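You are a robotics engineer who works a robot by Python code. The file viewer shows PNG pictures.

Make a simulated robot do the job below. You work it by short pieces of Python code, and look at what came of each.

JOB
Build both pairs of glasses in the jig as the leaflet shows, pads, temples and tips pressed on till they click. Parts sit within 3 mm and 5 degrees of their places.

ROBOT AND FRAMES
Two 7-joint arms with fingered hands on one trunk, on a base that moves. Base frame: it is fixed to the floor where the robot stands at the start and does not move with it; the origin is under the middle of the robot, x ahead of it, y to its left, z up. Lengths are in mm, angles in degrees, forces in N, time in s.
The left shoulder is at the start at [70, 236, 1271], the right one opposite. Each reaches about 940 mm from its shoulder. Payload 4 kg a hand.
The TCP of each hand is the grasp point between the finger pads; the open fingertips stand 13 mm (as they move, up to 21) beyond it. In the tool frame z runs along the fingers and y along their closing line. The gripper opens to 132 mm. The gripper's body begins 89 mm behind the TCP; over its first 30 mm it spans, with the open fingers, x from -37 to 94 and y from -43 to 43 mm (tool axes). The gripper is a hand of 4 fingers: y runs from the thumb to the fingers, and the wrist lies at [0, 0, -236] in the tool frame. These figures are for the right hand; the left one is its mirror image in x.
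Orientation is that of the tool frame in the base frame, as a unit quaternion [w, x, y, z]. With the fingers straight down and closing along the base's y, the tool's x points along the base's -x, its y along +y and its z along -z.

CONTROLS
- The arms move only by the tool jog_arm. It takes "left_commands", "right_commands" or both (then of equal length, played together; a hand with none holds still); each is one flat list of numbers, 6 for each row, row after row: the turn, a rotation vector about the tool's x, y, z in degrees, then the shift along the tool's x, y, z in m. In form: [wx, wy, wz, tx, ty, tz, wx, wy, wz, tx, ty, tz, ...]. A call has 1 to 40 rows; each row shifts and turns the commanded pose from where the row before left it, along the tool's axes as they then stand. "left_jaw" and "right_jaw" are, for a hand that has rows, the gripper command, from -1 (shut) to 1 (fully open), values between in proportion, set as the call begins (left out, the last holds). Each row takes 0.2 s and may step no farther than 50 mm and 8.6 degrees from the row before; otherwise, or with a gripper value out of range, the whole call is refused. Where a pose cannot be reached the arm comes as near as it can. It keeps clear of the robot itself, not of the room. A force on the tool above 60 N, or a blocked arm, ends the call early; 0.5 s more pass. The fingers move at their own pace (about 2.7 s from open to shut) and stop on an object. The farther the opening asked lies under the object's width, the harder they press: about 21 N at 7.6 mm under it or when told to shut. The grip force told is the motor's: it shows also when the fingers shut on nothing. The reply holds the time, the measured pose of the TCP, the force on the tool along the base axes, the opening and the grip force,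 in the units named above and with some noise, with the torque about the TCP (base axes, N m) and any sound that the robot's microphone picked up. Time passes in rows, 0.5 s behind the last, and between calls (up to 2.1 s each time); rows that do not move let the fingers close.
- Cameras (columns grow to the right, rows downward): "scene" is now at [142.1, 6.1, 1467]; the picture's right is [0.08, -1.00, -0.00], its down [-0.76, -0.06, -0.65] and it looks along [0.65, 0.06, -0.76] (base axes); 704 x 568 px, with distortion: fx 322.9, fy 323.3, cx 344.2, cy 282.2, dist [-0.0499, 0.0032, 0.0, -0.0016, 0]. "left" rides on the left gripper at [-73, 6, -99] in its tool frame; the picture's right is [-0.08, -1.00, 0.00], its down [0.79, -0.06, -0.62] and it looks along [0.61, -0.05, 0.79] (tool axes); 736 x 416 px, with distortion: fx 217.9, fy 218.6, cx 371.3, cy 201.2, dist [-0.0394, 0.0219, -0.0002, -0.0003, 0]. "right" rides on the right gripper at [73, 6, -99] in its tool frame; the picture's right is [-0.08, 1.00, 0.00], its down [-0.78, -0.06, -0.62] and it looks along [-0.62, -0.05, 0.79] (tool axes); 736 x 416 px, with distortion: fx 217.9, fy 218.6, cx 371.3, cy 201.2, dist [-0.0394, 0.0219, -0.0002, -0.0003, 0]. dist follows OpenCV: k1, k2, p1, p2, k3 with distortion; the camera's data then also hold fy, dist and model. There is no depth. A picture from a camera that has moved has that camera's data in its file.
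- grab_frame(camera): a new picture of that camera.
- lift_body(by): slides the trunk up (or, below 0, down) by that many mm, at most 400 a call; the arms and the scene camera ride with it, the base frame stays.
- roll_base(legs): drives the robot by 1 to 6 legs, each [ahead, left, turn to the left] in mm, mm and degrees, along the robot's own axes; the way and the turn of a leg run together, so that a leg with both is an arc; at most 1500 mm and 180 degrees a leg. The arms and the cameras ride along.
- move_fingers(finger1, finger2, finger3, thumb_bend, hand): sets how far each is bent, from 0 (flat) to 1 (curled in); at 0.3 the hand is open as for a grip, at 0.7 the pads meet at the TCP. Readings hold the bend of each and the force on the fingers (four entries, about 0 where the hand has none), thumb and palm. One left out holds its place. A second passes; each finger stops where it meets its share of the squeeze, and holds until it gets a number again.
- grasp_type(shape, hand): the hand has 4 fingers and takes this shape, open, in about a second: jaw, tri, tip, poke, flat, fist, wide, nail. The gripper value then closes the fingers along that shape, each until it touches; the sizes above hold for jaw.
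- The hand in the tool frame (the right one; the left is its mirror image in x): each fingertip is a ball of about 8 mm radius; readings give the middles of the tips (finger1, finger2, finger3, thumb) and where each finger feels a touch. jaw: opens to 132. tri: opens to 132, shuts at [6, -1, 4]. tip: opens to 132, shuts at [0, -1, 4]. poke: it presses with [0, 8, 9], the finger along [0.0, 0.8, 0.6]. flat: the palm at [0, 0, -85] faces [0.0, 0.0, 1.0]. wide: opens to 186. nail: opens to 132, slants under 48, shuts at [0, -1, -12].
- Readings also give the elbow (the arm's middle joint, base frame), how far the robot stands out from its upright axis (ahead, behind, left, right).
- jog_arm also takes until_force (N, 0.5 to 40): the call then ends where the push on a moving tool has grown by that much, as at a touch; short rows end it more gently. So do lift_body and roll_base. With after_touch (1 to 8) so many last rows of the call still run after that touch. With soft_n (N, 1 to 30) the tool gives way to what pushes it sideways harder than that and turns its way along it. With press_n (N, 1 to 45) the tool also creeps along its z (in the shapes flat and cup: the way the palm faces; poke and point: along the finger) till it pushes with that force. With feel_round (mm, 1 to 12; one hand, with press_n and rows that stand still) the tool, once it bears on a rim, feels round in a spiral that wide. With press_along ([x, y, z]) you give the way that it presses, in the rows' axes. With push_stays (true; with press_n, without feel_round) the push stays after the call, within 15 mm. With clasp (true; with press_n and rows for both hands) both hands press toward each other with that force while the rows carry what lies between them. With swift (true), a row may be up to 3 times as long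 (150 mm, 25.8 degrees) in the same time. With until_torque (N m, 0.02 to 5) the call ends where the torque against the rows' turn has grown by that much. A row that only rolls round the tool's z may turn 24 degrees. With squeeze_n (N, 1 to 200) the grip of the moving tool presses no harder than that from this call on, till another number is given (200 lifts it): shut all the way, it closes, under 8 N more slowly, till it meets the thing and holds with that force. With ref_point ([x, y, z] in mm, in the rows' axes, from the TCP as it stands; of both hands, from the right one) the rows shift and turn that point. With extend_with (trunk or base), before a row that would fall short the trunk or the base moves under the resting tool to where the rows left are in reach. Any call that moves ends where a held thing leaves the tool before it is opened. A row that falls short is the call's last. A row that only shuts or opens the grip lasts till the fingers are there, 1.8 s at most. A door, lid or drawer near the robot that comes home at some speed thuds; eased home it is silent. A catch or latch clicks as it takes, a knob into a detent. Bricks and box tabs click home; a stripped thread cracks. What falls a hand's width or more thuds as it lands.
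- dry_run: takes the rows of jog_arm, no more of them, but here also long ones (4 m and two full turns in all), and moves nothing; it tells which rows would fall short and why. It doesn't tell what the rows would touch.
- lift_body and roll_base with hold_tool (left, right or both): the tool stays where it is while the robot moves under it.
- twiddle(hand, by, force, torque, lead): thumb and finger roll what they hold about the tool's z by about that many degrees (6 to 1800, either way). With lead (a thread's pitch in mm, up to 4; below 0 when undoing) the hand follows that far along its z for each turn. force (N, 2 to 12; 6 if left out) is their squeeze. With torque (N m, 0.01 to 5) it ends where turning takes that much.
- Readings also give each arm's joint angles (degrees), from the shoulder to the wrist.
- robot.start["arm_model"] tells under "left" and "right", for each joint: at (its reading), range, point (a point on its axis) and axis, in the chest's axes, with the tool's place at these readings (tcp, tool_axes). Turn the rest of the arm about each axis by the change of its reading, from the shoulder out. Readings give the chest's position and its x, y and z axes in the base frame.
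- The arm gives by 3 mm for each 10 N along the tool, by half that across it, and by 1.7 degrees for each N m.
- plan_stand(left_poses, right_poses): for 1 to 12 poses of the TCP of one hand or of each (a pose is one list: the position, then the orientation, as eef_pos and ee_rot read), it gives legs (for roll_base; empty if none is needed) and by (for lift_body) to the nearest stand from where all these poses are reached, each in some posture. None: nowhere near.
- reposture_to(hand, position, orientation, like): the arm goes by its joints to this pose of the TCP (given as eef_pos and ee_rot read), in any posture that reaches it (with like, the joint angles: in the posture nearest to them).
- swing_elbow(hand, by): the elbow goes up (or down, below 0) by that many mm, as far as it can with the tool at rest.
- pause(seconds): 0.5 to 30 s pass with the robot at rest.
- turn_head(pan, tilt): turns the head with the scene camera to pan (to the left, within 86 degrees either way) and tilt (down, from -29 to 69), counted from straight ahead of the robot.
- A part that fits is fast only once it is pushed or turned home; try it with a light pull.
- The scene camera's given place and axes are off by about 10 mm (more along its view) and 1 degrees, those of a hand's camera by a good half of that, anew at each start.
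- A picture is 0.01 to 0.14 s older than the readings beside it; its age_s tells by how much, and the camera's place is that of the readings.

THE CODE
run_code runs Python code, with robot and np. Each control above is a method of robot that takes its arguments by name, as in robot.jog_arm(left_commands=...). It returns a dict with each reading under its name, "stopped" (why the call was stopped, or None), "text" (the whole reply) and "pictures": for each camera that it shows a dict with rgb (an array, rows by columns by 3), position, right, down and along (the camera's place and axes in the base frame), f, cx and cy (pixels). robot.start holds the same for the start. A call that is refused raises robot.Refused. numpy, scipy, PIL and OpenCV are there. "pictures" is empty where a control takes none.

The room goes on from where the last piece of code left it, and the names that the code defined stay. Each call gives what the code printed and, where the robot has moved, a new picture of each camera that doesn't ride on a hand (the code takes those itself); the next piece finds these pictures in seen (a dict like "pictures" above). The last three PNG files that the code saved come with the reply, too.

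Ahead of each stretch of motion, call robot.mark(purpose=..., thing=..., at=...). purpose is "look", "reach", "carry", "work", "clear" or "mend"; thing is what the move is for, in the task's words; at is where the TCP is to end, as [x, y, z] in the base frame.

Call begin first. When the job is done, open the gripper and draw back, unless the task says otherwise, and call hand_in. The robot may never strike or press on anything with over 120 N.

Request:
begin()

```text
The code runs in /workdir/runs/start0.
clock: 0.0
left_eef_pos: [442.9, 198.8, 1114.3]
left_ee_rot: [-0.001, -0.001, 1.0, 0.001]
left_contact_force: [0.1, 0.1, 0.2]
left_moment: [-0.03, -0.01, 0.02]
left_grip_width: 131.8
left_grip_force: 0.1
left_shape: jaw
left_bend: [0.3, 0.3, 0.3, 0.3]
left_finger forces: [0.0, 0.0, 0.0, 0.1, 0.0, 0.0]
left_fingertips: [[-22.8, 73.9, 5.5], [0.0, 74.6, 4.4], [23.1, 74.6, 6.1], [-0.1, -76.0, 4.0]]
left_joint angles: [128.3, 42.8, -107.8, 121.2, -83.7, 28.1, -104.5]
left_elbow: [287.9, 448.8, 1432.8]
right_eef_pos: [503.1, -559.5, 1068.9]
right_ee_rot: [-0.001, 0.0, 1.0, 0.001]
right_contact_force: [-0.1, 0.8, 0.5]
right_moment: [-0.03, -0.02, 0.02]
right_grip_width: 131.9
right_grip_force: 0.0
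right_shape: jaw
right_bend: [0.3, 0.3, 0.3, 0.3]
right_finger forces: [0.0, 0.0, 0.0, 0.1, 0.0, 0.0]
right_fingertips: [[23.9, 74.3, 5.2], [0.9, 74.2, 4.7], [-22.9, 74.3, 4.9], [-0.1, -75.5, 4.1]]
right_joint angles: [-32.5, 128.5, 13.0, 83.0, -67.8, 34.5, 15.6]
right_elbow: [217.0, -504.4, 1443.7]
trunk travel left (down, up): [-750.0, 190.0]
robot x, y, heading: [0.0, -0.3, 0.1]
stands out: [552.0, 288.0, 523.0, 646.0]
chest position: [3.3, -2.0, 1270.3]
chest axes: [[1.0, 0.0, -0.0032], [0.0, 1.0, 0.0009], [0.0032, -0.0009, 1.0]]
head pan, tilt: [4.8, 49.1]
at 0 s; pictures: scene
```

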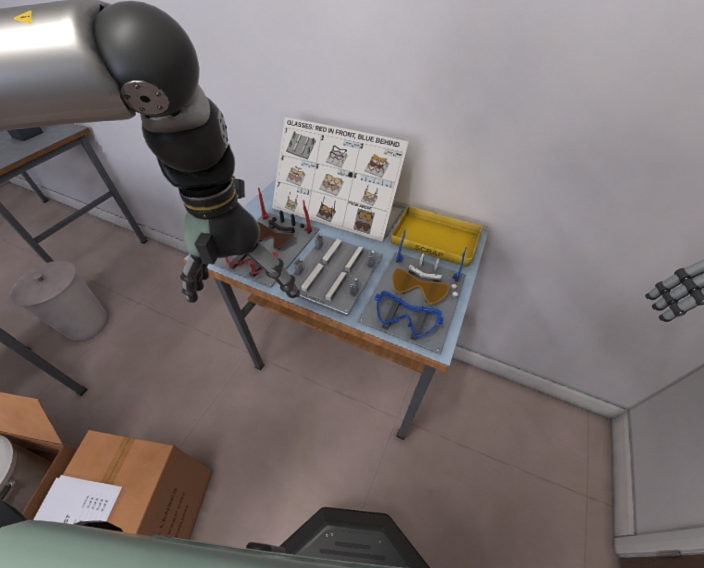

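```python
import numpy as np, cv2, os
from PIL import Image
print(os.getcwd())
print(robot.start.keys())
print(robot.start['arm_model'])
P={}
for c in ['scene','left','right']:
    r=robot.grab_frame(camera=c)
    P[c]=r['pictures'][c]
    print({k:v for k,v in P[c].items() if k!='rgb'})
def save(im,name,scale=1,box=None):
    if box is not None:
        im=im[box[1]:box[3],box[0]:box[2]]
    if scale!=1: im=cv2.resize(im,None,fx=scale,fy=scale,interpolation=cv2.INTER_CUBIC)
    Image.fromarray(im).save(name)
save(P['scene']['rgb'],'s.png',4,(190,100,510,380))
save(P['left']['rgb'],'l.png',2)
save(P['right']['rgb'],'r.png',2)
```

```text
/workdir/runs/start0
dict_keys(['stopped', 'text', 'clock', 'left_eef_pos', 'left_ee_rot', 'left_contact_force', 'left_moment', 'left_grip_width', 'left_grip_force', 'left_shape', 'left_bend', 'left_finger forces', 'left_fingertips', 'left_joint angles', 'left_elbow', 'right_eef_pos', 'right_ee_rot', 'right_contact_force', 'right_moment', 'right_grip_width', 'right_grip_force', 'right_shape', 'right_bend', 'right_finger forces', 'right_fingertips', 'right_joint angles', 'right_elbow', 'trunk travel left (down, up)', 'robot x, y, heading', 'stands out', 'chest position', 'chest axes', 'head pan, tilt', 'pictures', 'arm_model'])
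{'left': {'at': [128.34, 42.85, -107.77, 121.16, -83.69, 28.11, -104.47], 'range': [[-66.0, 170.0], [-23.0, 147.0], [-147.0, 147.0], [2.0, 144.0], [-84.0, 84.0], [-115.0, 115.0], [-172.0, 172.0]], 'point': [[65.9, 163.4, 0.3], [65.9, 236.6, 0.3], [125.7, 307.5, 47.8], [287.1, 451.1, 163.9], [397.7, 192.0, 152.3], [433.9, 201.2, 83.2], [434.2, 201.2, 28.2]], 'axis': [[0.0, -1.0, 0.0009], [-0.6228, 0.0007, 0.7824], [-0.5736, -0.6804, -0.456], [0.4306, 0.223, -0.8745], [-0.8514, -0.2211, -0.4756], [-0.2503, 0.9682, -0.002], [-0.0054, 0.0007, 1.0]], 'slides': [False, False, False, False, False, False, False], 'tcp': [435.2, 201.1, -153.1], 'tool_axes': [[-1.0, -0.0005, -0.0054], [-0.0005, 1.0, -0.0007], [0.0054, -0.0007, -1.0]]}, 'right': {'at': [-32.5, 128.47, 12.97, 83.03, -67.83, 34.47, 15.58], 'range': [[-66.0, 170.0], [-23.0, 147.0], [-147.0, 147.0], [2.0, 144.0], [-84.0, 84.0], [-115.0, 115.0], [-172.0, 172.0]], 'point': [[65.9, -161.1, 0.6], [65.9, -234.4, 0.7], [100.6, -315.9, 55.6], [210.3, -501.8, 171.9], [483.6, -514.6, 104.0], [495.9, -557.4, 39.4], [496.2, -557.4, -15.6]], 'axis': [[0.0, -1.0, 0.0009], [-0.8451, 0.0005, 0.5346], [0.3326, -0.7824, 0.5265], [0.2182, 0.6069, 0.7642], [0.2188, -0.7936, 0.5678], [0.9631, 0.2691, 0.005], [0.0054, -0.0008, -1.0]], 'slides': [False, False, False, False, False, False, False], 'tcp': [497.2, -557.6, -197.0], 'tool_axes': [[-1.0, -0.0005, -0.0054], [-0.0005, 1.0, -0.0009], [0.0054, -0.0008, -1.0]]}}
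{'position': array([ 142.1,    6.1, 1467. ]), 'right': array([ 0.0837, -0.9965, -0.0011]), 'down': array([-0.755 , -0.0627, -0.6528]), 'along': array([ 0.6504,  0.0555, -0.7575]), 'f': 322.9, 'cx': 344.2, 'cy': 282.2, 'fy': 323.3, 'dist': array([-0.0499,  0.0032,  0.    , -0.0016,  0.    ]), 'model': 'radial', 'age_s': 0.106}
{'position': array([ 516.5,  205.7, 1213.4]), 'right': array([ 7.74e-02, -9.97e-01, -2.00e-04]), 'down': array([-0.7842, -0.0611,  0.6175]), 'along': array([-0.6157, -0.0476, -0.7866]), 'f': 217.9, 'cx': 371.3, 'cy': 201.2, 'fy': 218.6, 'dist': array([-0.0394,  0.0219, -0.0002, -0.0003,  0.    ]), 'model': 'radial', 'age_s': 0.134}
{'position': array([ 430.8, -552.2, 1167.6]), 'right': array([7.67e-02, 9.97e-01, 1.00e-04]), 'down': array([ 0.7859, -0.0605,  0.6155]), 'along': array([ 0.6136, -0.0471, -0.7882]), 'f': 217.9, 'cx': 371.3, 'cy': 201.2, 'fy': 218.6, 'dist': array([-0.0394,  0.0219, -0.0002, -0.0003,  0.    ]), 'model': 'radial', 'age_s': 0.13}
at 0 s; pictures: s.png, l.png, r.png
```

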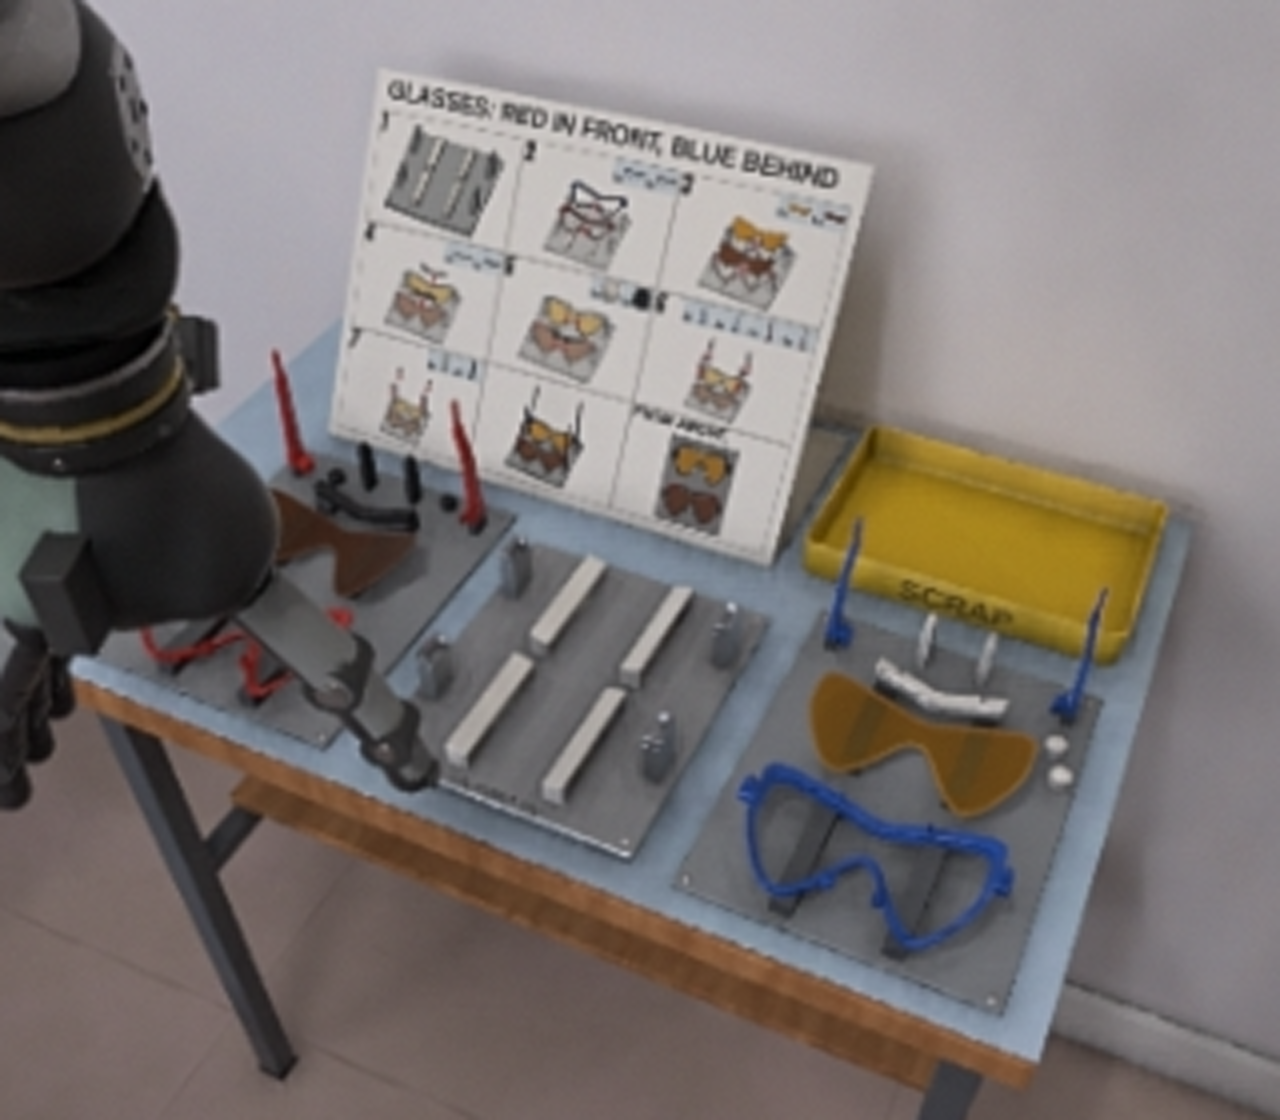

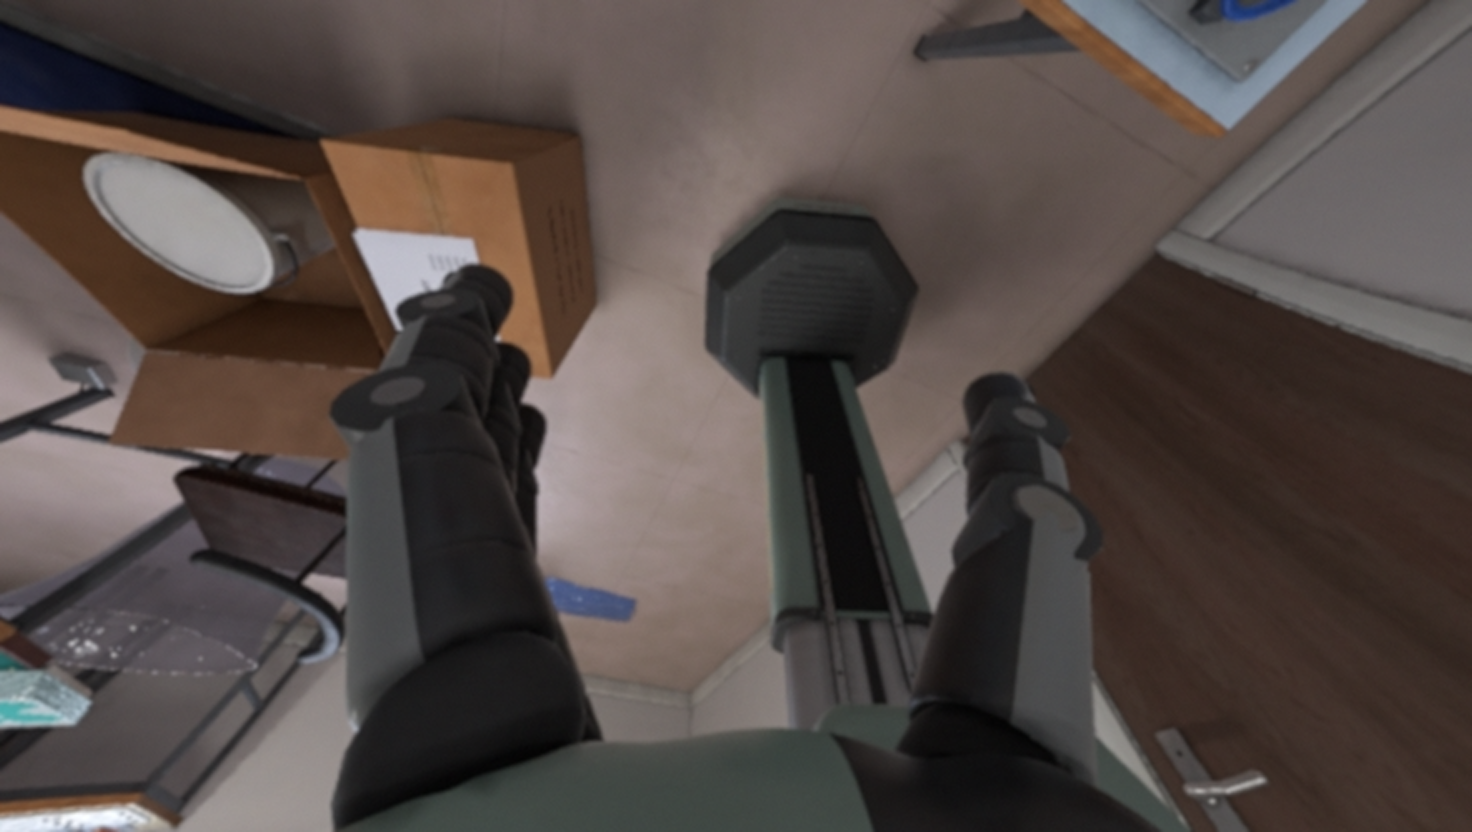

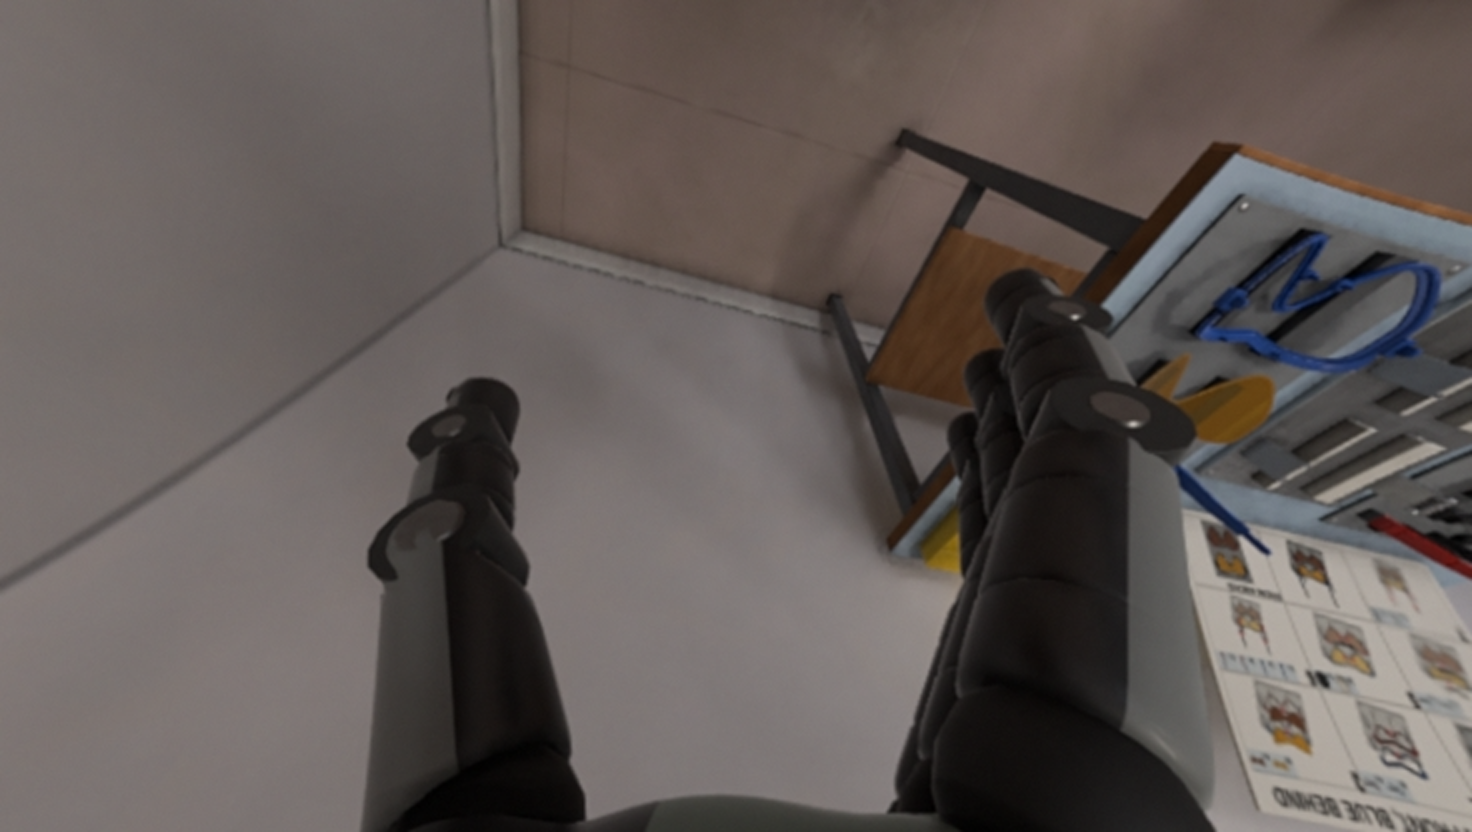

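```python
from scipy.spatial.transform import Rotation as Rot
def K(p): return np.array([[p['f'],0,p['cx']],[0,p.get('fy',p['f']),p['cy']],[0,0,1.]])
def Rc(p):
    M=np.array([p['right'],p['down'],p['along']],float)
    U,_,V=np.linalg.svd(M); return U@V
def ray(p,uv):
    n=cv2.undistortPoints(np.array([[uv]],float),K(p),np.array(p['dist'],float),criteria=(3,50,1e-9)) if False else cv2.undistortPoints(np.array([[uv]],float),K(p),np.array(p['dist'],float))
    d=Rc(p).T@np.array([n[0,0,0],n[0,0,1],1.]); return d/np.linalg.norm(d)
def onz(p,uv,z):
    d=ray(p,uv); o=np.array(p['position'],float); return o+d*(z-o[2])/d[2]
def proj(p,X):
    X=np.atleast_2d(np.array(X,float)); Y=(X-p['position'])@Rc(p).T
    uv,_=cv2.projectPoints(Y,np.zeros(3),np.zeros(3),K(p),np.array(p['dist'],float)); return uv[:,0,:]
def tri(obs):
    A=np.zeros((3,3));b=np.zeros(3)
    for p,uv in obs:
        d=ray(p,uv);M=np.eye(3)-np.outer(d,d);A+=M;b+=M@p['position']
    X=np.linalg.solve(A,b)
    return X,[np.round(proj(p,X)[0]-uv,1) for p,uv in obs]
np.set_printoptions(precision=1,suppress=True,linewidth=150)
S=P['scene'];
def s4(u,v): return (190+(u+.5)/4-.5,100+(v+.5)/4-.5)
print('corner',tri([(S,s4(1038,1062)),(P['right'],(1237/2,150/2)),(P['left'],(1228/2,131/2))]))
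print('screw',tri([(S,s4(991,1000)),(P['right'],(1244/2,206/2)),(P['left'],(1248/2,66/2))]))
print('foot',tri([(S,(401,437)),(P['right'],(903/2,137/2)),(P['left'],(918/2,48/2))]))
print('rear corner',tri([(S,s4(1192,520)),(P['right'],(892/2,549/2))]))
```

```text
corner (array([ 501. , -197.3,  798.2]), [array([-2.5, -4.5]), array([-2.2, -6.4]), array([1.5, 1.3])])
screw (array([ 538.6, -173.4,  802.9]), [array([-2.3, -5.2]), array([-2.5, -6.8]), array([1.2, 2. ])])
foot (array([ 575.8, -191.1,  -27. ]), [array([-3.7, -4.6]), array([-1.6, -4. ]), array([1.7, 0.5])])
rear corner (array([ 971.7, -384.1,  812.4]), [array([ 0.7, -2.4]), array([ 0.1, -2.8])])
at 0 s; pictures: none, as the robot has not moved
```

```python
for n,uv in dict(fr=(1038,1062),fl=(75,665),rr=(1192,520),jigfr=(633,857),jigrr=(770,620),leafl=(330,432),leafr=(770,564),matfr=(1003,1015),matfl=(672,885),redmatfr=(325,748),redmatrr=(517,517)).items():
    print(n,onz(S,s4(*uv),800))
def ortho(p,z,c,yaw,w,h,res,img=None):
    # top view: up = forward dir (yaw), right = -left
    a=np.radians(yaw);f=np.array([np.cos(a),np.sin(a),0]);l=np.array([-np.sin(a),np.cos(a),0])
    us,vs=np.meshgrid(np.arange(int(w/res)),np.arange(int(h/res)))
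    X=np.array([c[0],c[1],z])+(h/2-vs.reshape(-1,1)*res)*f+(w/2-us.reshape(-1,1)*res)*l
    uv=proj(p,X).reshape(us.shape+(2,)).astype(np.float32)
    return cv2.remap(p['rgb'] if img is None else img,uv[...,0],uv[...,1],cv2.INTER_CUBIC)
def avg(cam,n=8):
    ps=[robot.grab_frame(camera=cam)['pictures'][cam] for i in range(n)]
    p=dict(ps[-1]); p['rgb']=np.clip(np.mean([q['rgb'].astype(float) for q in ps],0)+.5,0,255).astype(np.uint8)
    for k in ['position','right','down','along']: p[k]=np.mean([q[k] for q in ps],0)
    return p
S=avg('scene')
save(ortho(S,800,(800,70),-21,900,700,0.7),'o.png')
save(S['rgb'],'s.png',8,(265,110,415,245))
print(robot.grab_frame(camera='scene')['clock'] if 'clock' in robot.grab_frame(camera='scene') else robot.grab_frame(camera='scene').keys())
```

```text
fr [ 489.2 -201.1  800. ]
fl [744.1 449.1 800. ]
rr [ 975.1 -386.5  800. ]
jigfr [610.9  36.9 800. ]
jigrr [830.8 -47.5 800. ]
leafl [1029.8  328.9  800. ]
leafr [892.2 -47.1 800. ]
matfr [ 517.5 -184.4  800. ]
matfl [591.8  11.3 800. ]
redmatfr [682.7 250.9 800. ]
redmatrr [931.2 154.  800. ]
dict_keys(['stopped', 'text', 'taken', 'pictures'])
at 0 s; pictures: o.png, s.png
```

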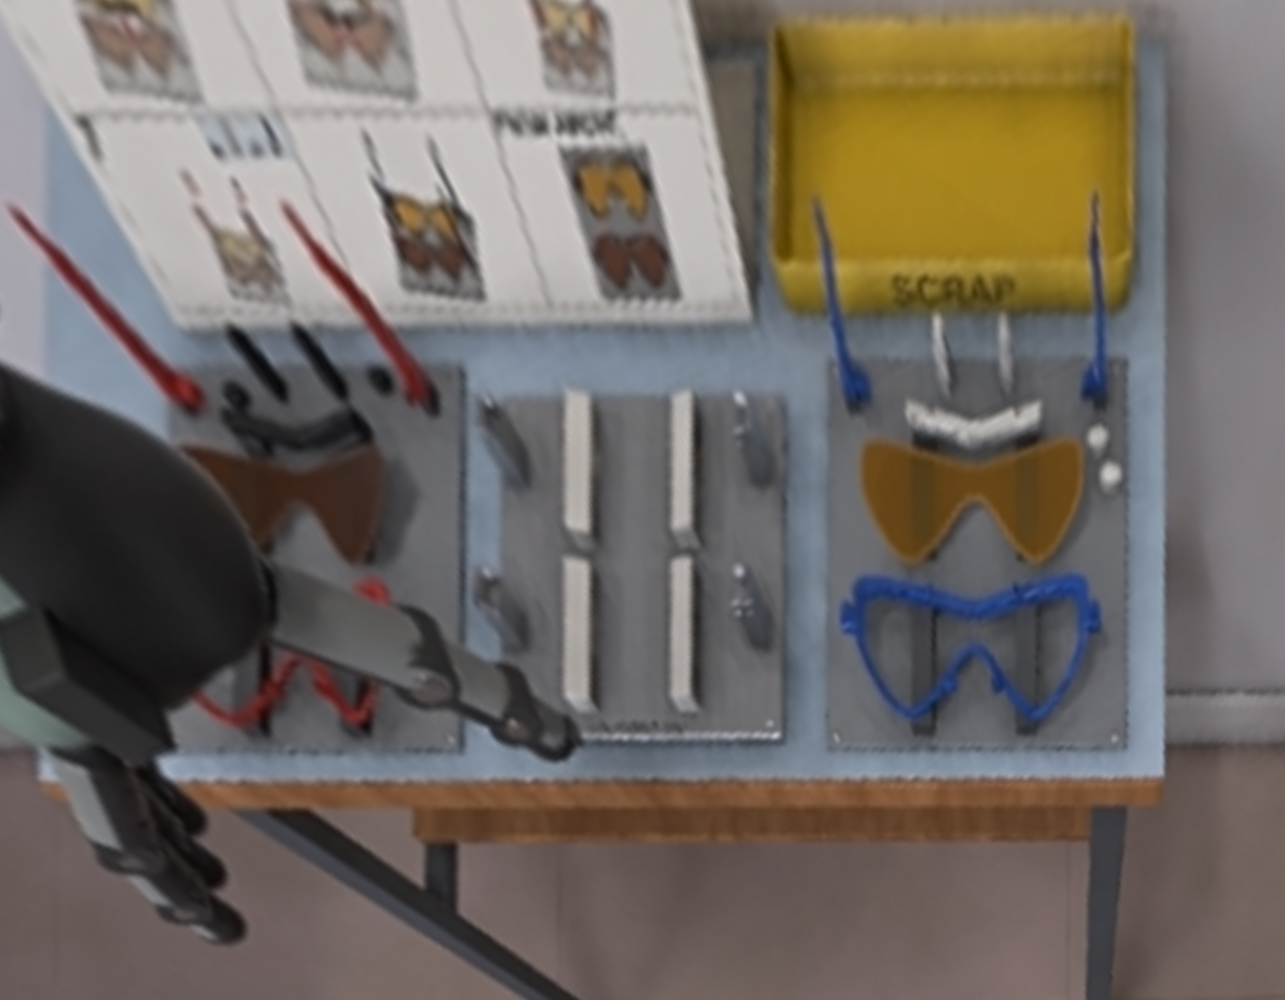

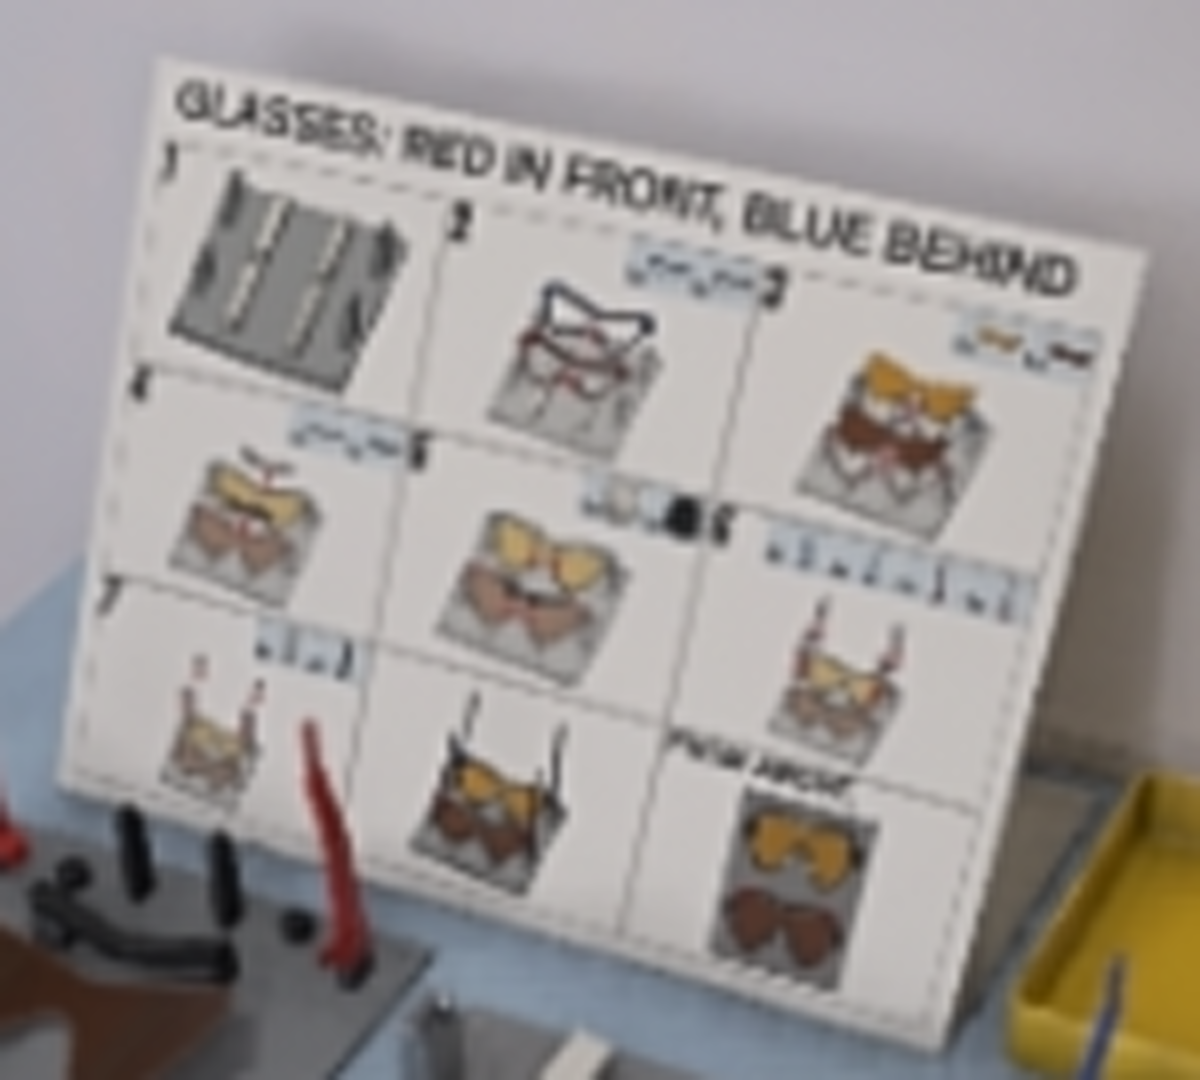

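```python
for n,uv,z in [('box floor corner',(212,470),0),('boxtop',(175,444),300),('boxtopL',(89,430),300),('corner',(612,418),0),('wall',(460,352),0),('legR',(401,437),0),('legL',(260,368),0),('base',(325,508),200),('base',(385,515),200),('rightwall',(622,555),0)]:
    print(n,onz(S,uv,z))
L=P['left']
print(tri([(S,(212,470)),(L,(596/2,303/2))]))
print(tri([(S,(175,444)),(L,(579/2,133/2))]))
for uv in [(790,205),(870,212),(918,288),(707,272),(707,345)]: print(onz(L,(uv[0]/2,uv[1]/2),150))
print(robot.start['text'])
```

```text
box floor corner [354.6 563.6   0. ]
boxtop [375.2 602.3 300. ]
boxtopL [385.1 929.2 300. ]
corner [  689.6 -1173.6     0. ]
wall [ 983.1 -514.4    0. ]
legR [ 550.1 -202.9    0. ]
legL [814.4 478.5   0. ]
base [250.4  79.  200. ]
base [ 246.6 -117.8  200. ]
rightwall [  182.1 -1006.      0. ]
(array([256.1, 345.3, 673.6]), [array([-16.5,  -1.5]), array([13.6, -2.1])])
(array([380.2, 514.9, 376.9]), [array([16.8, -5.1]), array([-12.3,   7.7])])
[267.  77. 150.]
[ 267.1 -111.   150. ]
[  93.9 -282.8  150. ]
[ 92.5 263.  150. ]
[-119.5  257.1  150. ]
clock: 0.0
left_eef_pos: [442.9, 198.8, 1114.3]
left_ee_rot: [-0.001, -0.001, 1.0, 0.001]
left_contact_force: [0.1, 0.1, 0.2]
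left_moment: [-0.03, -0.01, 0.02]
left_grip_width: 131.8
left_grip_force: 0.1
left_shape: jaw
left_bend: [0.3, 0.3, 0.3, 0.3]
left_finger forces: [0.0, 0.0, 0.0, 0.1, 0.0, 0.0]
left_fingertips: [[-22.8, 73.9, 5.5], [0.0, 74.6, 4.4], [23.1, 74.6, 6.1], [-0.1, -76.0, 4.0]]
left_joint angles: [128.3, 42.8, -107.8, 121.2, -83.7, 28.1, -104.5]
left_elbow: [287.9, 448.8, 1432.8]
right_eef_pos: [503.1, -559.5, 1068.9]
right_ee_rot: [-0.001, 0.0, 1.0, 0.001]
right_contact_force: [-0.1, 0.8, 0.5]
right_moment: [-0.03, -0.02, 0.02]
right_grip_width: 131.9
right_grip_force: 0.0
right_shape: jaw
right_bend: [0.3, 0.3, 0.3, 0.3]
right_finger forces: [0.0, 0.0, 0.0, 0.1, 0.0, 0.0]
right_fingertips: [[23.9, 74.3, 5.2], [0.9, 74.2, 4.7], [-22.9, 74.3, 4.9], [-0.1, -75.5, 4.1]]
right_joint angles: [-32.5, 128.5, 13.0, 83.0, -67.8, 34.5, 15.6]
right_elbow: [217.0, -504.4, 1443.7]
trunk travel left (down, up): [-750.0, 190.0]
robot x, y, heading: [0.0, -0.3, 0.1]
stands out: [552.0, 288.0, 523.0, 646.0]
chest position: [3.3, -2.0, 1270.3]
chest axes: [[1.0, 0.0, -0.0032], [0.0, 1.0, 0.0009], [0.0032, -0.0009, 1.0]]
head pan, tilt: [4.8, 49.1]
at 0 s; pictures: none, as the robot has not moved
```

```python
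print(tri([(S,(212,470)),(L,(579/2,133/2))]))
print(tri([(S,(175,444)),(L,(513/2,163/2))]))
print(onz(L,(579/2,133/2),0),onz(L,(596/2,303/2),0))
im=ortho(S,0,(500,200),0,1400,1600,2.0)
im2=ortho(L,0,(500,200),0,1400,1600,2.0)
save(np.hstack([im,im2]),'o.png')
AM=robot.start['arm_model']
def fk(h,q,full=False):
    m=AM[h]; R=np.eye(3); t=np.zeros(3); pts=[];axs=[]
    for i in range(7):
        a=np.array(m['axis'][i]);a=a/np.linalg.norm(a);p=np.array(m['point'][i])
        pts.append(R@p+t);axs.append(R@a)
        Ri=Rot.from_rotvec(a*np.radians(q[i]-m['at'][i])).as_matrix()
        t=t+R@(p-Ri@p); R=R@Ri
    T=R@np.array(m['tcp'])+t; A=R@np.array(m['tool_axes']).T
    if full: return T,A,np.array(pts),np.array(axs)
    return T,A
print(fk('left',AM['left']['at']))
```

```text
(array([356. , 584.3, -23. ]), [array([-2.9,  0.2]), array([ 2.3, -0.5])])
(array([357.3, 571.7, 387.4]), [array([-4.3, -0.4]), array([ 3.9, -0.5])])
[356.1 588.7   0. ] [-88.6 602.8   0. ]
(array([ 435.2,  201.1, -153.1]), array([[-1., -0.,  0.],
       [-0.,  1., -0.],
       [-0., -0., -1.]]))
at 0 s; pictures: o.png
```

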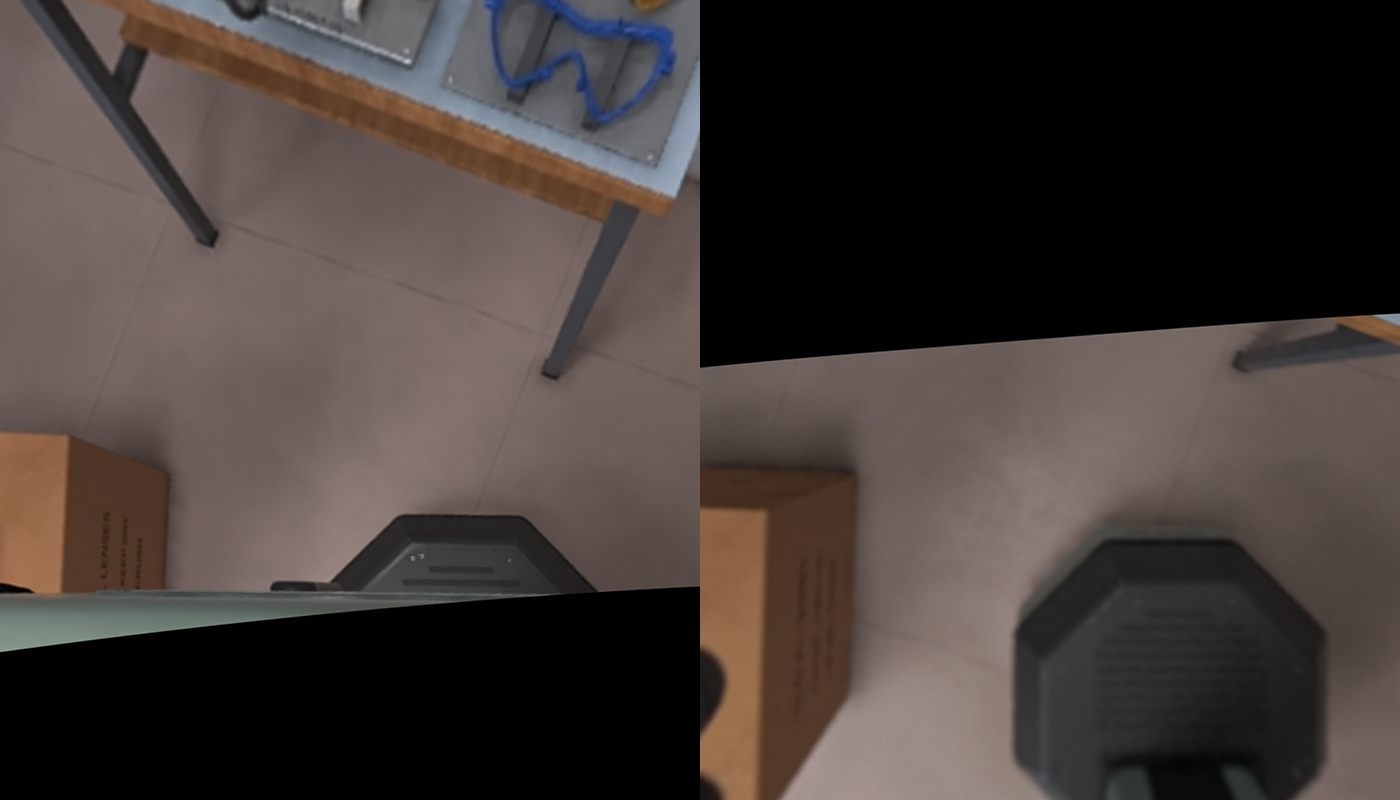

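```python
from scipy.optimize import least_squares
def Rdown(yaw,tx=0,ty=0):
    # fingers down, yaw=0: tool y along +Y, tool x along -X
    return Rot.from_euler('z',yaw,degrees=True).as_matrix()@np.diag([-1.,1,-1])@Rot.from_euler('xy',[tx,ty],degrees=True).as_matrix()
def ik(h,T,A,q0,margin=0,wc=0.02):
    rg=np.array(AM[h]['range']);lo=rg[:,0]+margin;hi=rg[:,1]-margin
    mid=(lo+hi)/2;half=(hi-lo)/2
    def f(q):
        t,a=fk(h,q)
        return np.r_[t-T,Rot.from_matrix(a@A.T).as_rotvec()*200,wc*10*((q-mid)/half)**3]
    s=least_squares(f,np.clip(q0,lo+1e-3,hi-1e-3),bounds=(lo,hi),max_nfev=60)
    return s.x,np.linalg.norm(s.fun[:6])
def best(h,T,A,n=6):
    rng=np.random.default_rng(0);rg=np.array(AM[h]['range']);out=[]
    for i in range(n):
        q,e=ik(h,T,A,rng.uniform(rg[:,0],rg[:,1]))
        if e<1:
            m=np.min(np.minimum(q-rg[:,0],rg[:,1]-q)); out.append((round(m),np.round(q),np.round(fk(h,q,True)[2][3])))
    out.sort(key=lambda o:-o[0]); return out
import time;t=time.time()
for cz in [1270,1150]:
  for yaw in [-90,0,90]:
    for Y in [-250,60]:
        o=best('right',np.array([500,Y,850-cz]),Rdown(yaw))
        print(cz,yaw,Y,o[:2])
print(time.time()-t)
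```

```text
1270 -90 -250 [(9, array([  85.,   45., -103.,  100.,  -75.,   -6.,  144.]), array([ 330., -460.,  -28.]))]
1270 -90 60 [(6, array([  84.,   -1., -102.,   75.,  -77.,   -2.,  166.]), array([ 411., -199.,  -39.]))]
1270 0 -250 []
1270 0 60 [(18, array([  96.,   -5., -120.,   80.,  -60.,   12.,   86.]), array([ 409., -178.,   23.]))]
1270 90 -250 []
1270 90 60 [(7, array([  84.,   -1., -102.,   75.,  -77.,   -3.,  -14.]), array([ 410., -199.,  -42.]))]
1150 -90 -250 [(16, array([ 117.,   42., -126.,  109.,  -68.,   13.,  153.]), array([ 319., -449.,  109.])), (5, array([-56., 142.,  43., 110., -59.,  17., 156.]), array([ 317., -431.,  142.]))]
1150 -90 60 [(0, array([  99.,    1., -100.,   83.,  -81.,   10.,  172.]), array([ 410., -207.,   49.]))]
1150 0 -250 [(4, array([-55., 143.,  41., 111., -57.,  17.,  67.]), array([ 317., -426.,  149.]))]
1150 0 60 [(18, array([ 116.,   -5., -124.,   89.,  -54.,   27.,   95.]), array([ 381., -178.,  139.]))]
1150 90 -250 [(4, array([-55., 143.,  41., 111., -56.,  17., -23.]), array([ 317., -426.,  150.])), (4, array([-55., 143.,  41., 111., -57.,  17., -23.]), array([ 317., -427.,  148.]))]
1150 90 60 [(9, array([ 104.,   -0., -106.,   84.,  -75.,   15.,   -5.]), array([ 405., -203.,   74.]))]
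12.47538161277771
at 0 s; pictures: none, as the robot has not moved
```

```python
robot.mark(purpose='reach',thing='the jig on the table',at=[795,257,1114])
r=robot.roll_base(legs=[[245,250,-21]])
print(r['text'])
```

```text
clock: 2.9
left_eef_pos: [767.8, 229.1, 1115.6]
left_ee_rot: [0.0, 0.18, 0.984, 0.001]
left_contact_force: [-0.3, 0.8, -0.6]
left_moment: [-0.01, 0.0, -0.01]
left_grip_width: 131.8
left_grip_force: 0.1
left_shape: jaw
left_bend: [0.3, 0.3, 0.3, 0.3]
left_finger forces: [0.0, 0.1, 0.1, 0.1, 0.0, 0.0]
left_fingertips: [[-22.8, 73.9, 5.5], [0.0, 74.6, 4.4], [23.1, 74.6, 6.1], [-0.1, -76.0, 4.0]]
left_joint angles: [128.4, 42.8, -107.8, 121.1, -83.7, 28.2, -104.5]
left_elbow: [714.3, 520.3, 1436.7]
right_eef_pos: [559.2, -502.8, 1069.1]
right_ee_rot: [-0.001, 0.18, 0.984, 0.001]
right_contact_force: [-0.2, 0.2, -1.2]
right_moment: [0.02, -0.01, 0.0]
right_grip_width: 131.9
right_grip_force: 0.0
right_shape: jaw
right_bend: [0.3, 0.3, 0.3, 0.3]
right_finger forces: [0.0, 0.0, 0.0, 0.1, 0.0, 0.1]
right_fingertips: [[23.9, 74.3, 5.2], [0.9, 74.2, 4.7], [-22.9, 74.3, 4.9], [-0.1, -75.5, 4.1]]
right_joint angles: [-32.6, 128.5, 13.0, 82.9, -67.8, 34.6, 15.5]
right_elbow: [306.1, -348.7, 1440.5]
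trunk travel left (down, up): [-750.0, 190.0]
robot x, y, heading: [283.4, 196.6, -20.5]
stands out: [553.0, 288.0, 523.0, 646.0]
chest position: [289.1, 196.9, 1270.2]
chest axes: [[0.9354, -0.3536, -0.0035], [0.3536, 0.9354, 0.0007], [0.003, -0.0019, 1.0]]
head pan, tilt: [4.8, 49.1]
at 3 s; pictures: scene
```

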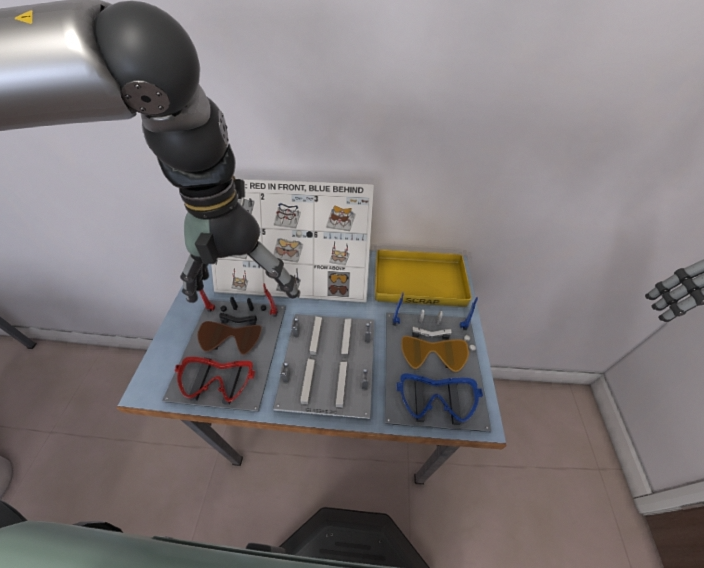

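```python
S1=avg('scene',12); L1=avg('left',6); R1=avg('right',4)
save(S1['rgb'],'s.png',4,(150,280,500,440))
save(S1['rgb'],'s2.png',8,(205,175,385,305))
save(L1['rgb'],'l.png',2)
```

```text
at 3 s; pictures: s.png, s2.png, l.png
```

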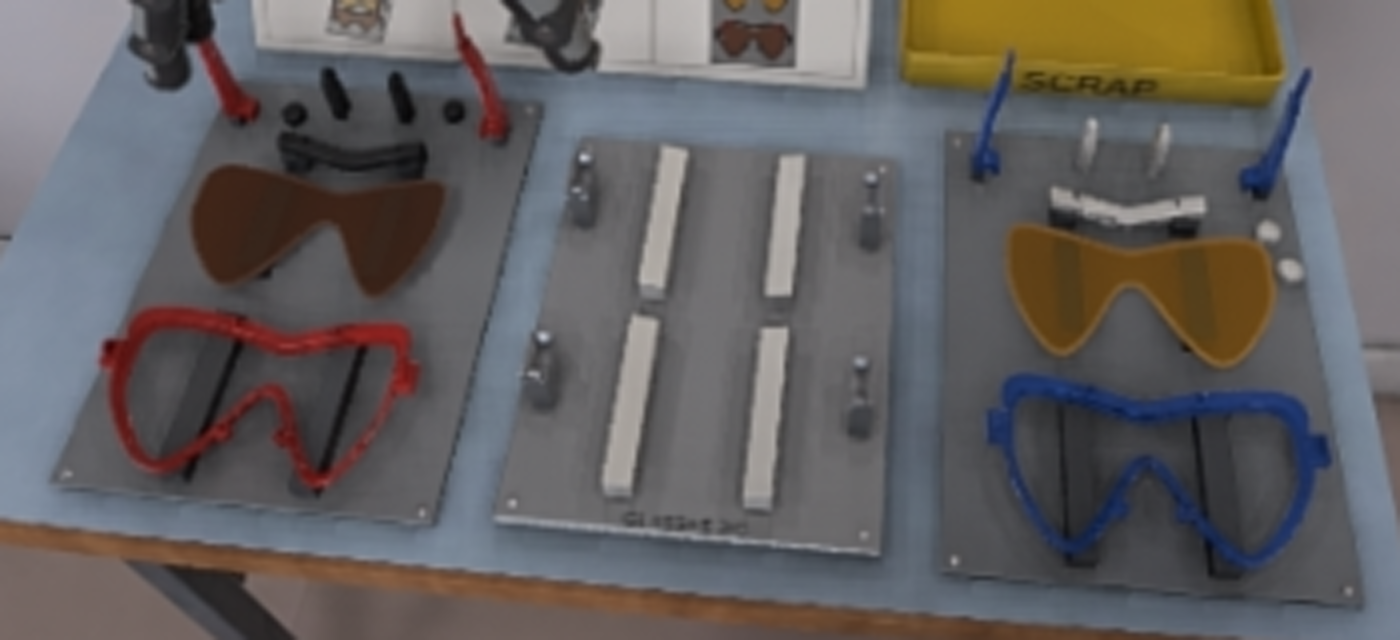

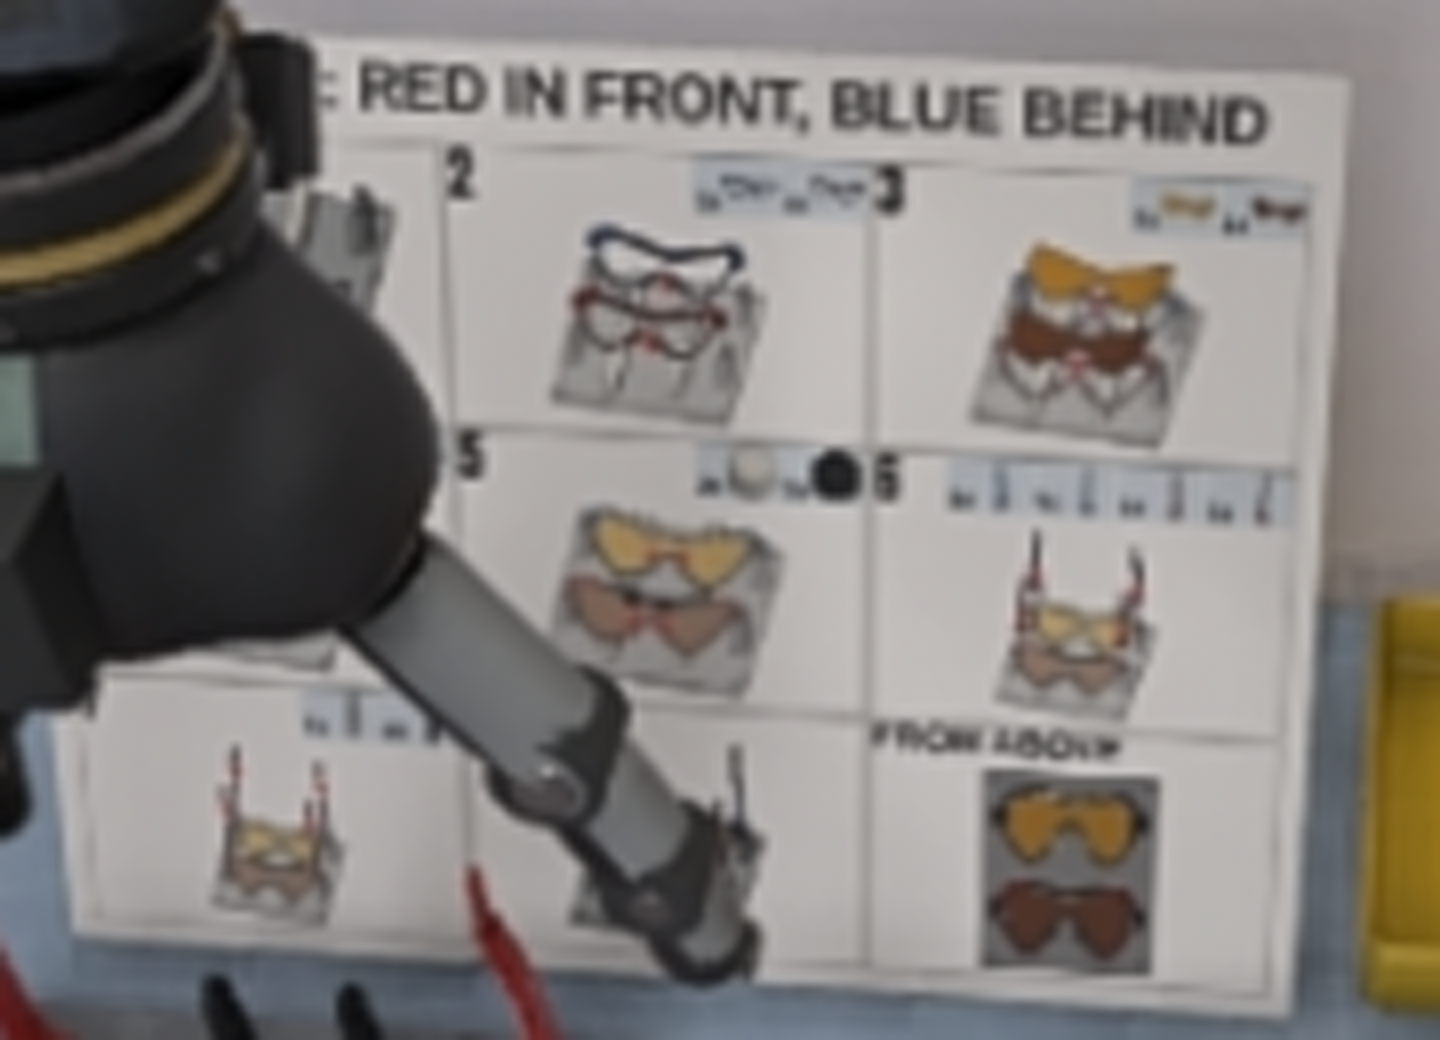

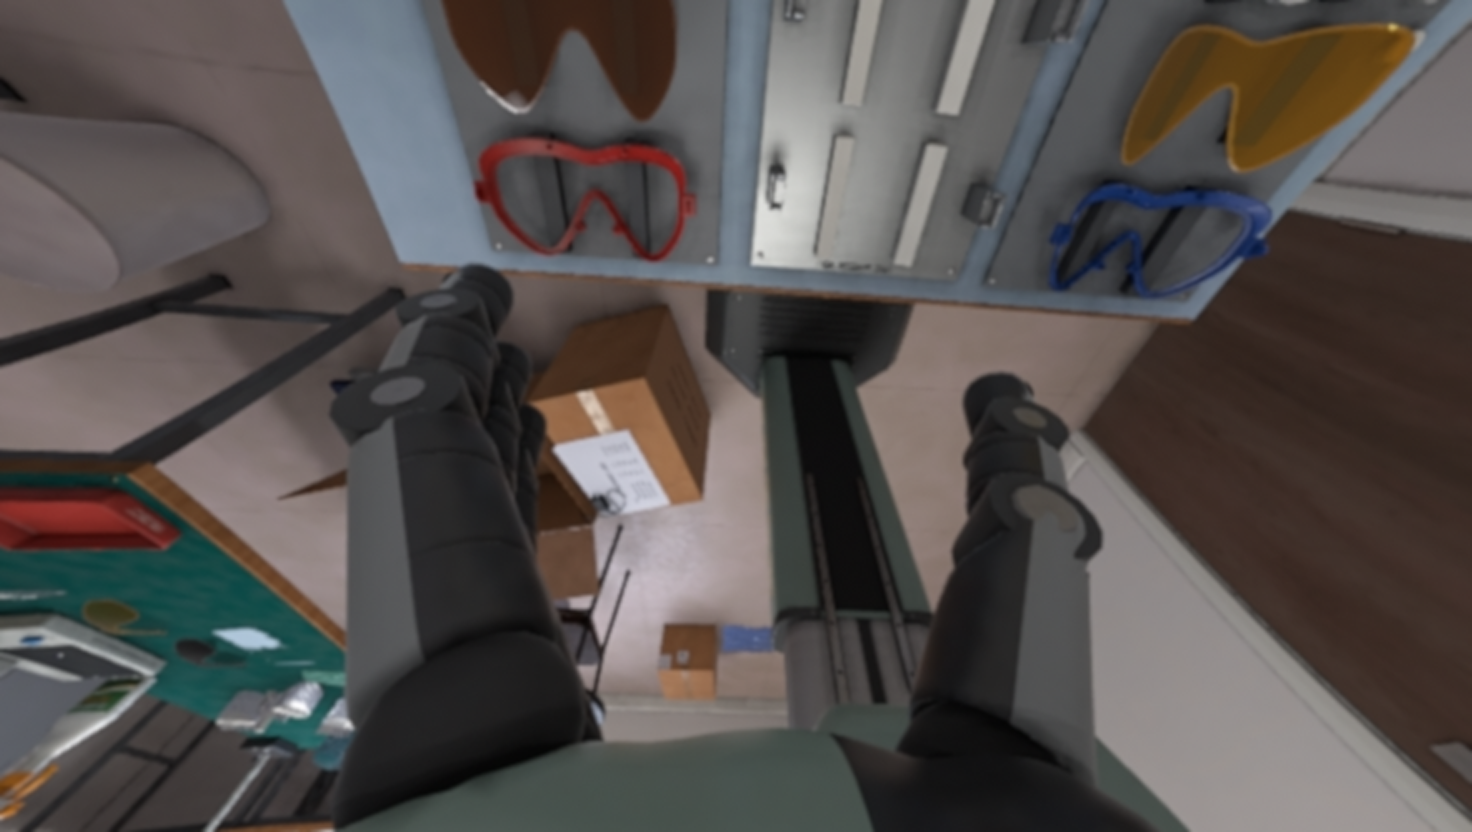

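```python
def c4(u,v): return (150+(u+.5)/4-.5,280+(v+.5)/4-.5)
def h2(u,v): return ((u+.5)/2-.5,(v+.5)/2-.5)
print('jigFR',tri([(S1,c4(863,535)),(L1,h2(950,272)),(S,s4(625,841))]))
print('jigFL',tri([(S1,c4(513,502)),(L1,h2(760,254))]))
print('redFL',tri([(S1,c4(66,474)),(L1,h2(499,246))]))
print('redFR',tri([(S1,c4(423,513)),(L1,h2(710,260)),(S,s4(321,736))]))
print('blueFL',tri([(S1,c4(954,560)),(L1,h2(992,281)),(S,s4(686,881))]))
print('blueFR',tri([(S1,c4(1348,590)),(S,s4(991,1000))]))
save(ortho(S1,800,(770,70),-21,800,450,0.55),'o.png')
save(L1['rgb'],'l.png',6,(230,50,420,145))
save(L1['rgb'],'l2.png',6,(460,0,720,160))
```

```text
jigFR (array([624.9,  50.7, 792.4]), [array([ 0.5, -0.3]), array([ 3.4, -1.7]), array([-2.9,  0.9])])
jigFL (array([692.1, 229.4, 788.9]), [array([-3.1,  0.9]), array([ 3.2, -1.2])])
redFL (array([771.1, 460.7, 797.7]), [array([-5.2, -1. ]), array([ 5.9, -1. ])])
redFR (array([701.4, 271.8, 788. ]), [array([-1.3, -0.6]), array([ 6.1, -2.9]), array([-4.1,  0.1])])
blueFL (array([600.8,   8.9, 788.2]), [array([ 0.7, -0.2]), array([ 2.6, -1.3]), array([-2.5,  0.7])])
blueFR (array([ 530. , -178.2,  791.2]), [array([ 0.9, -1.1]), array([-1. ,  0.6])])
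at 3 s; pictures: o.png, l.png, l2.png
```

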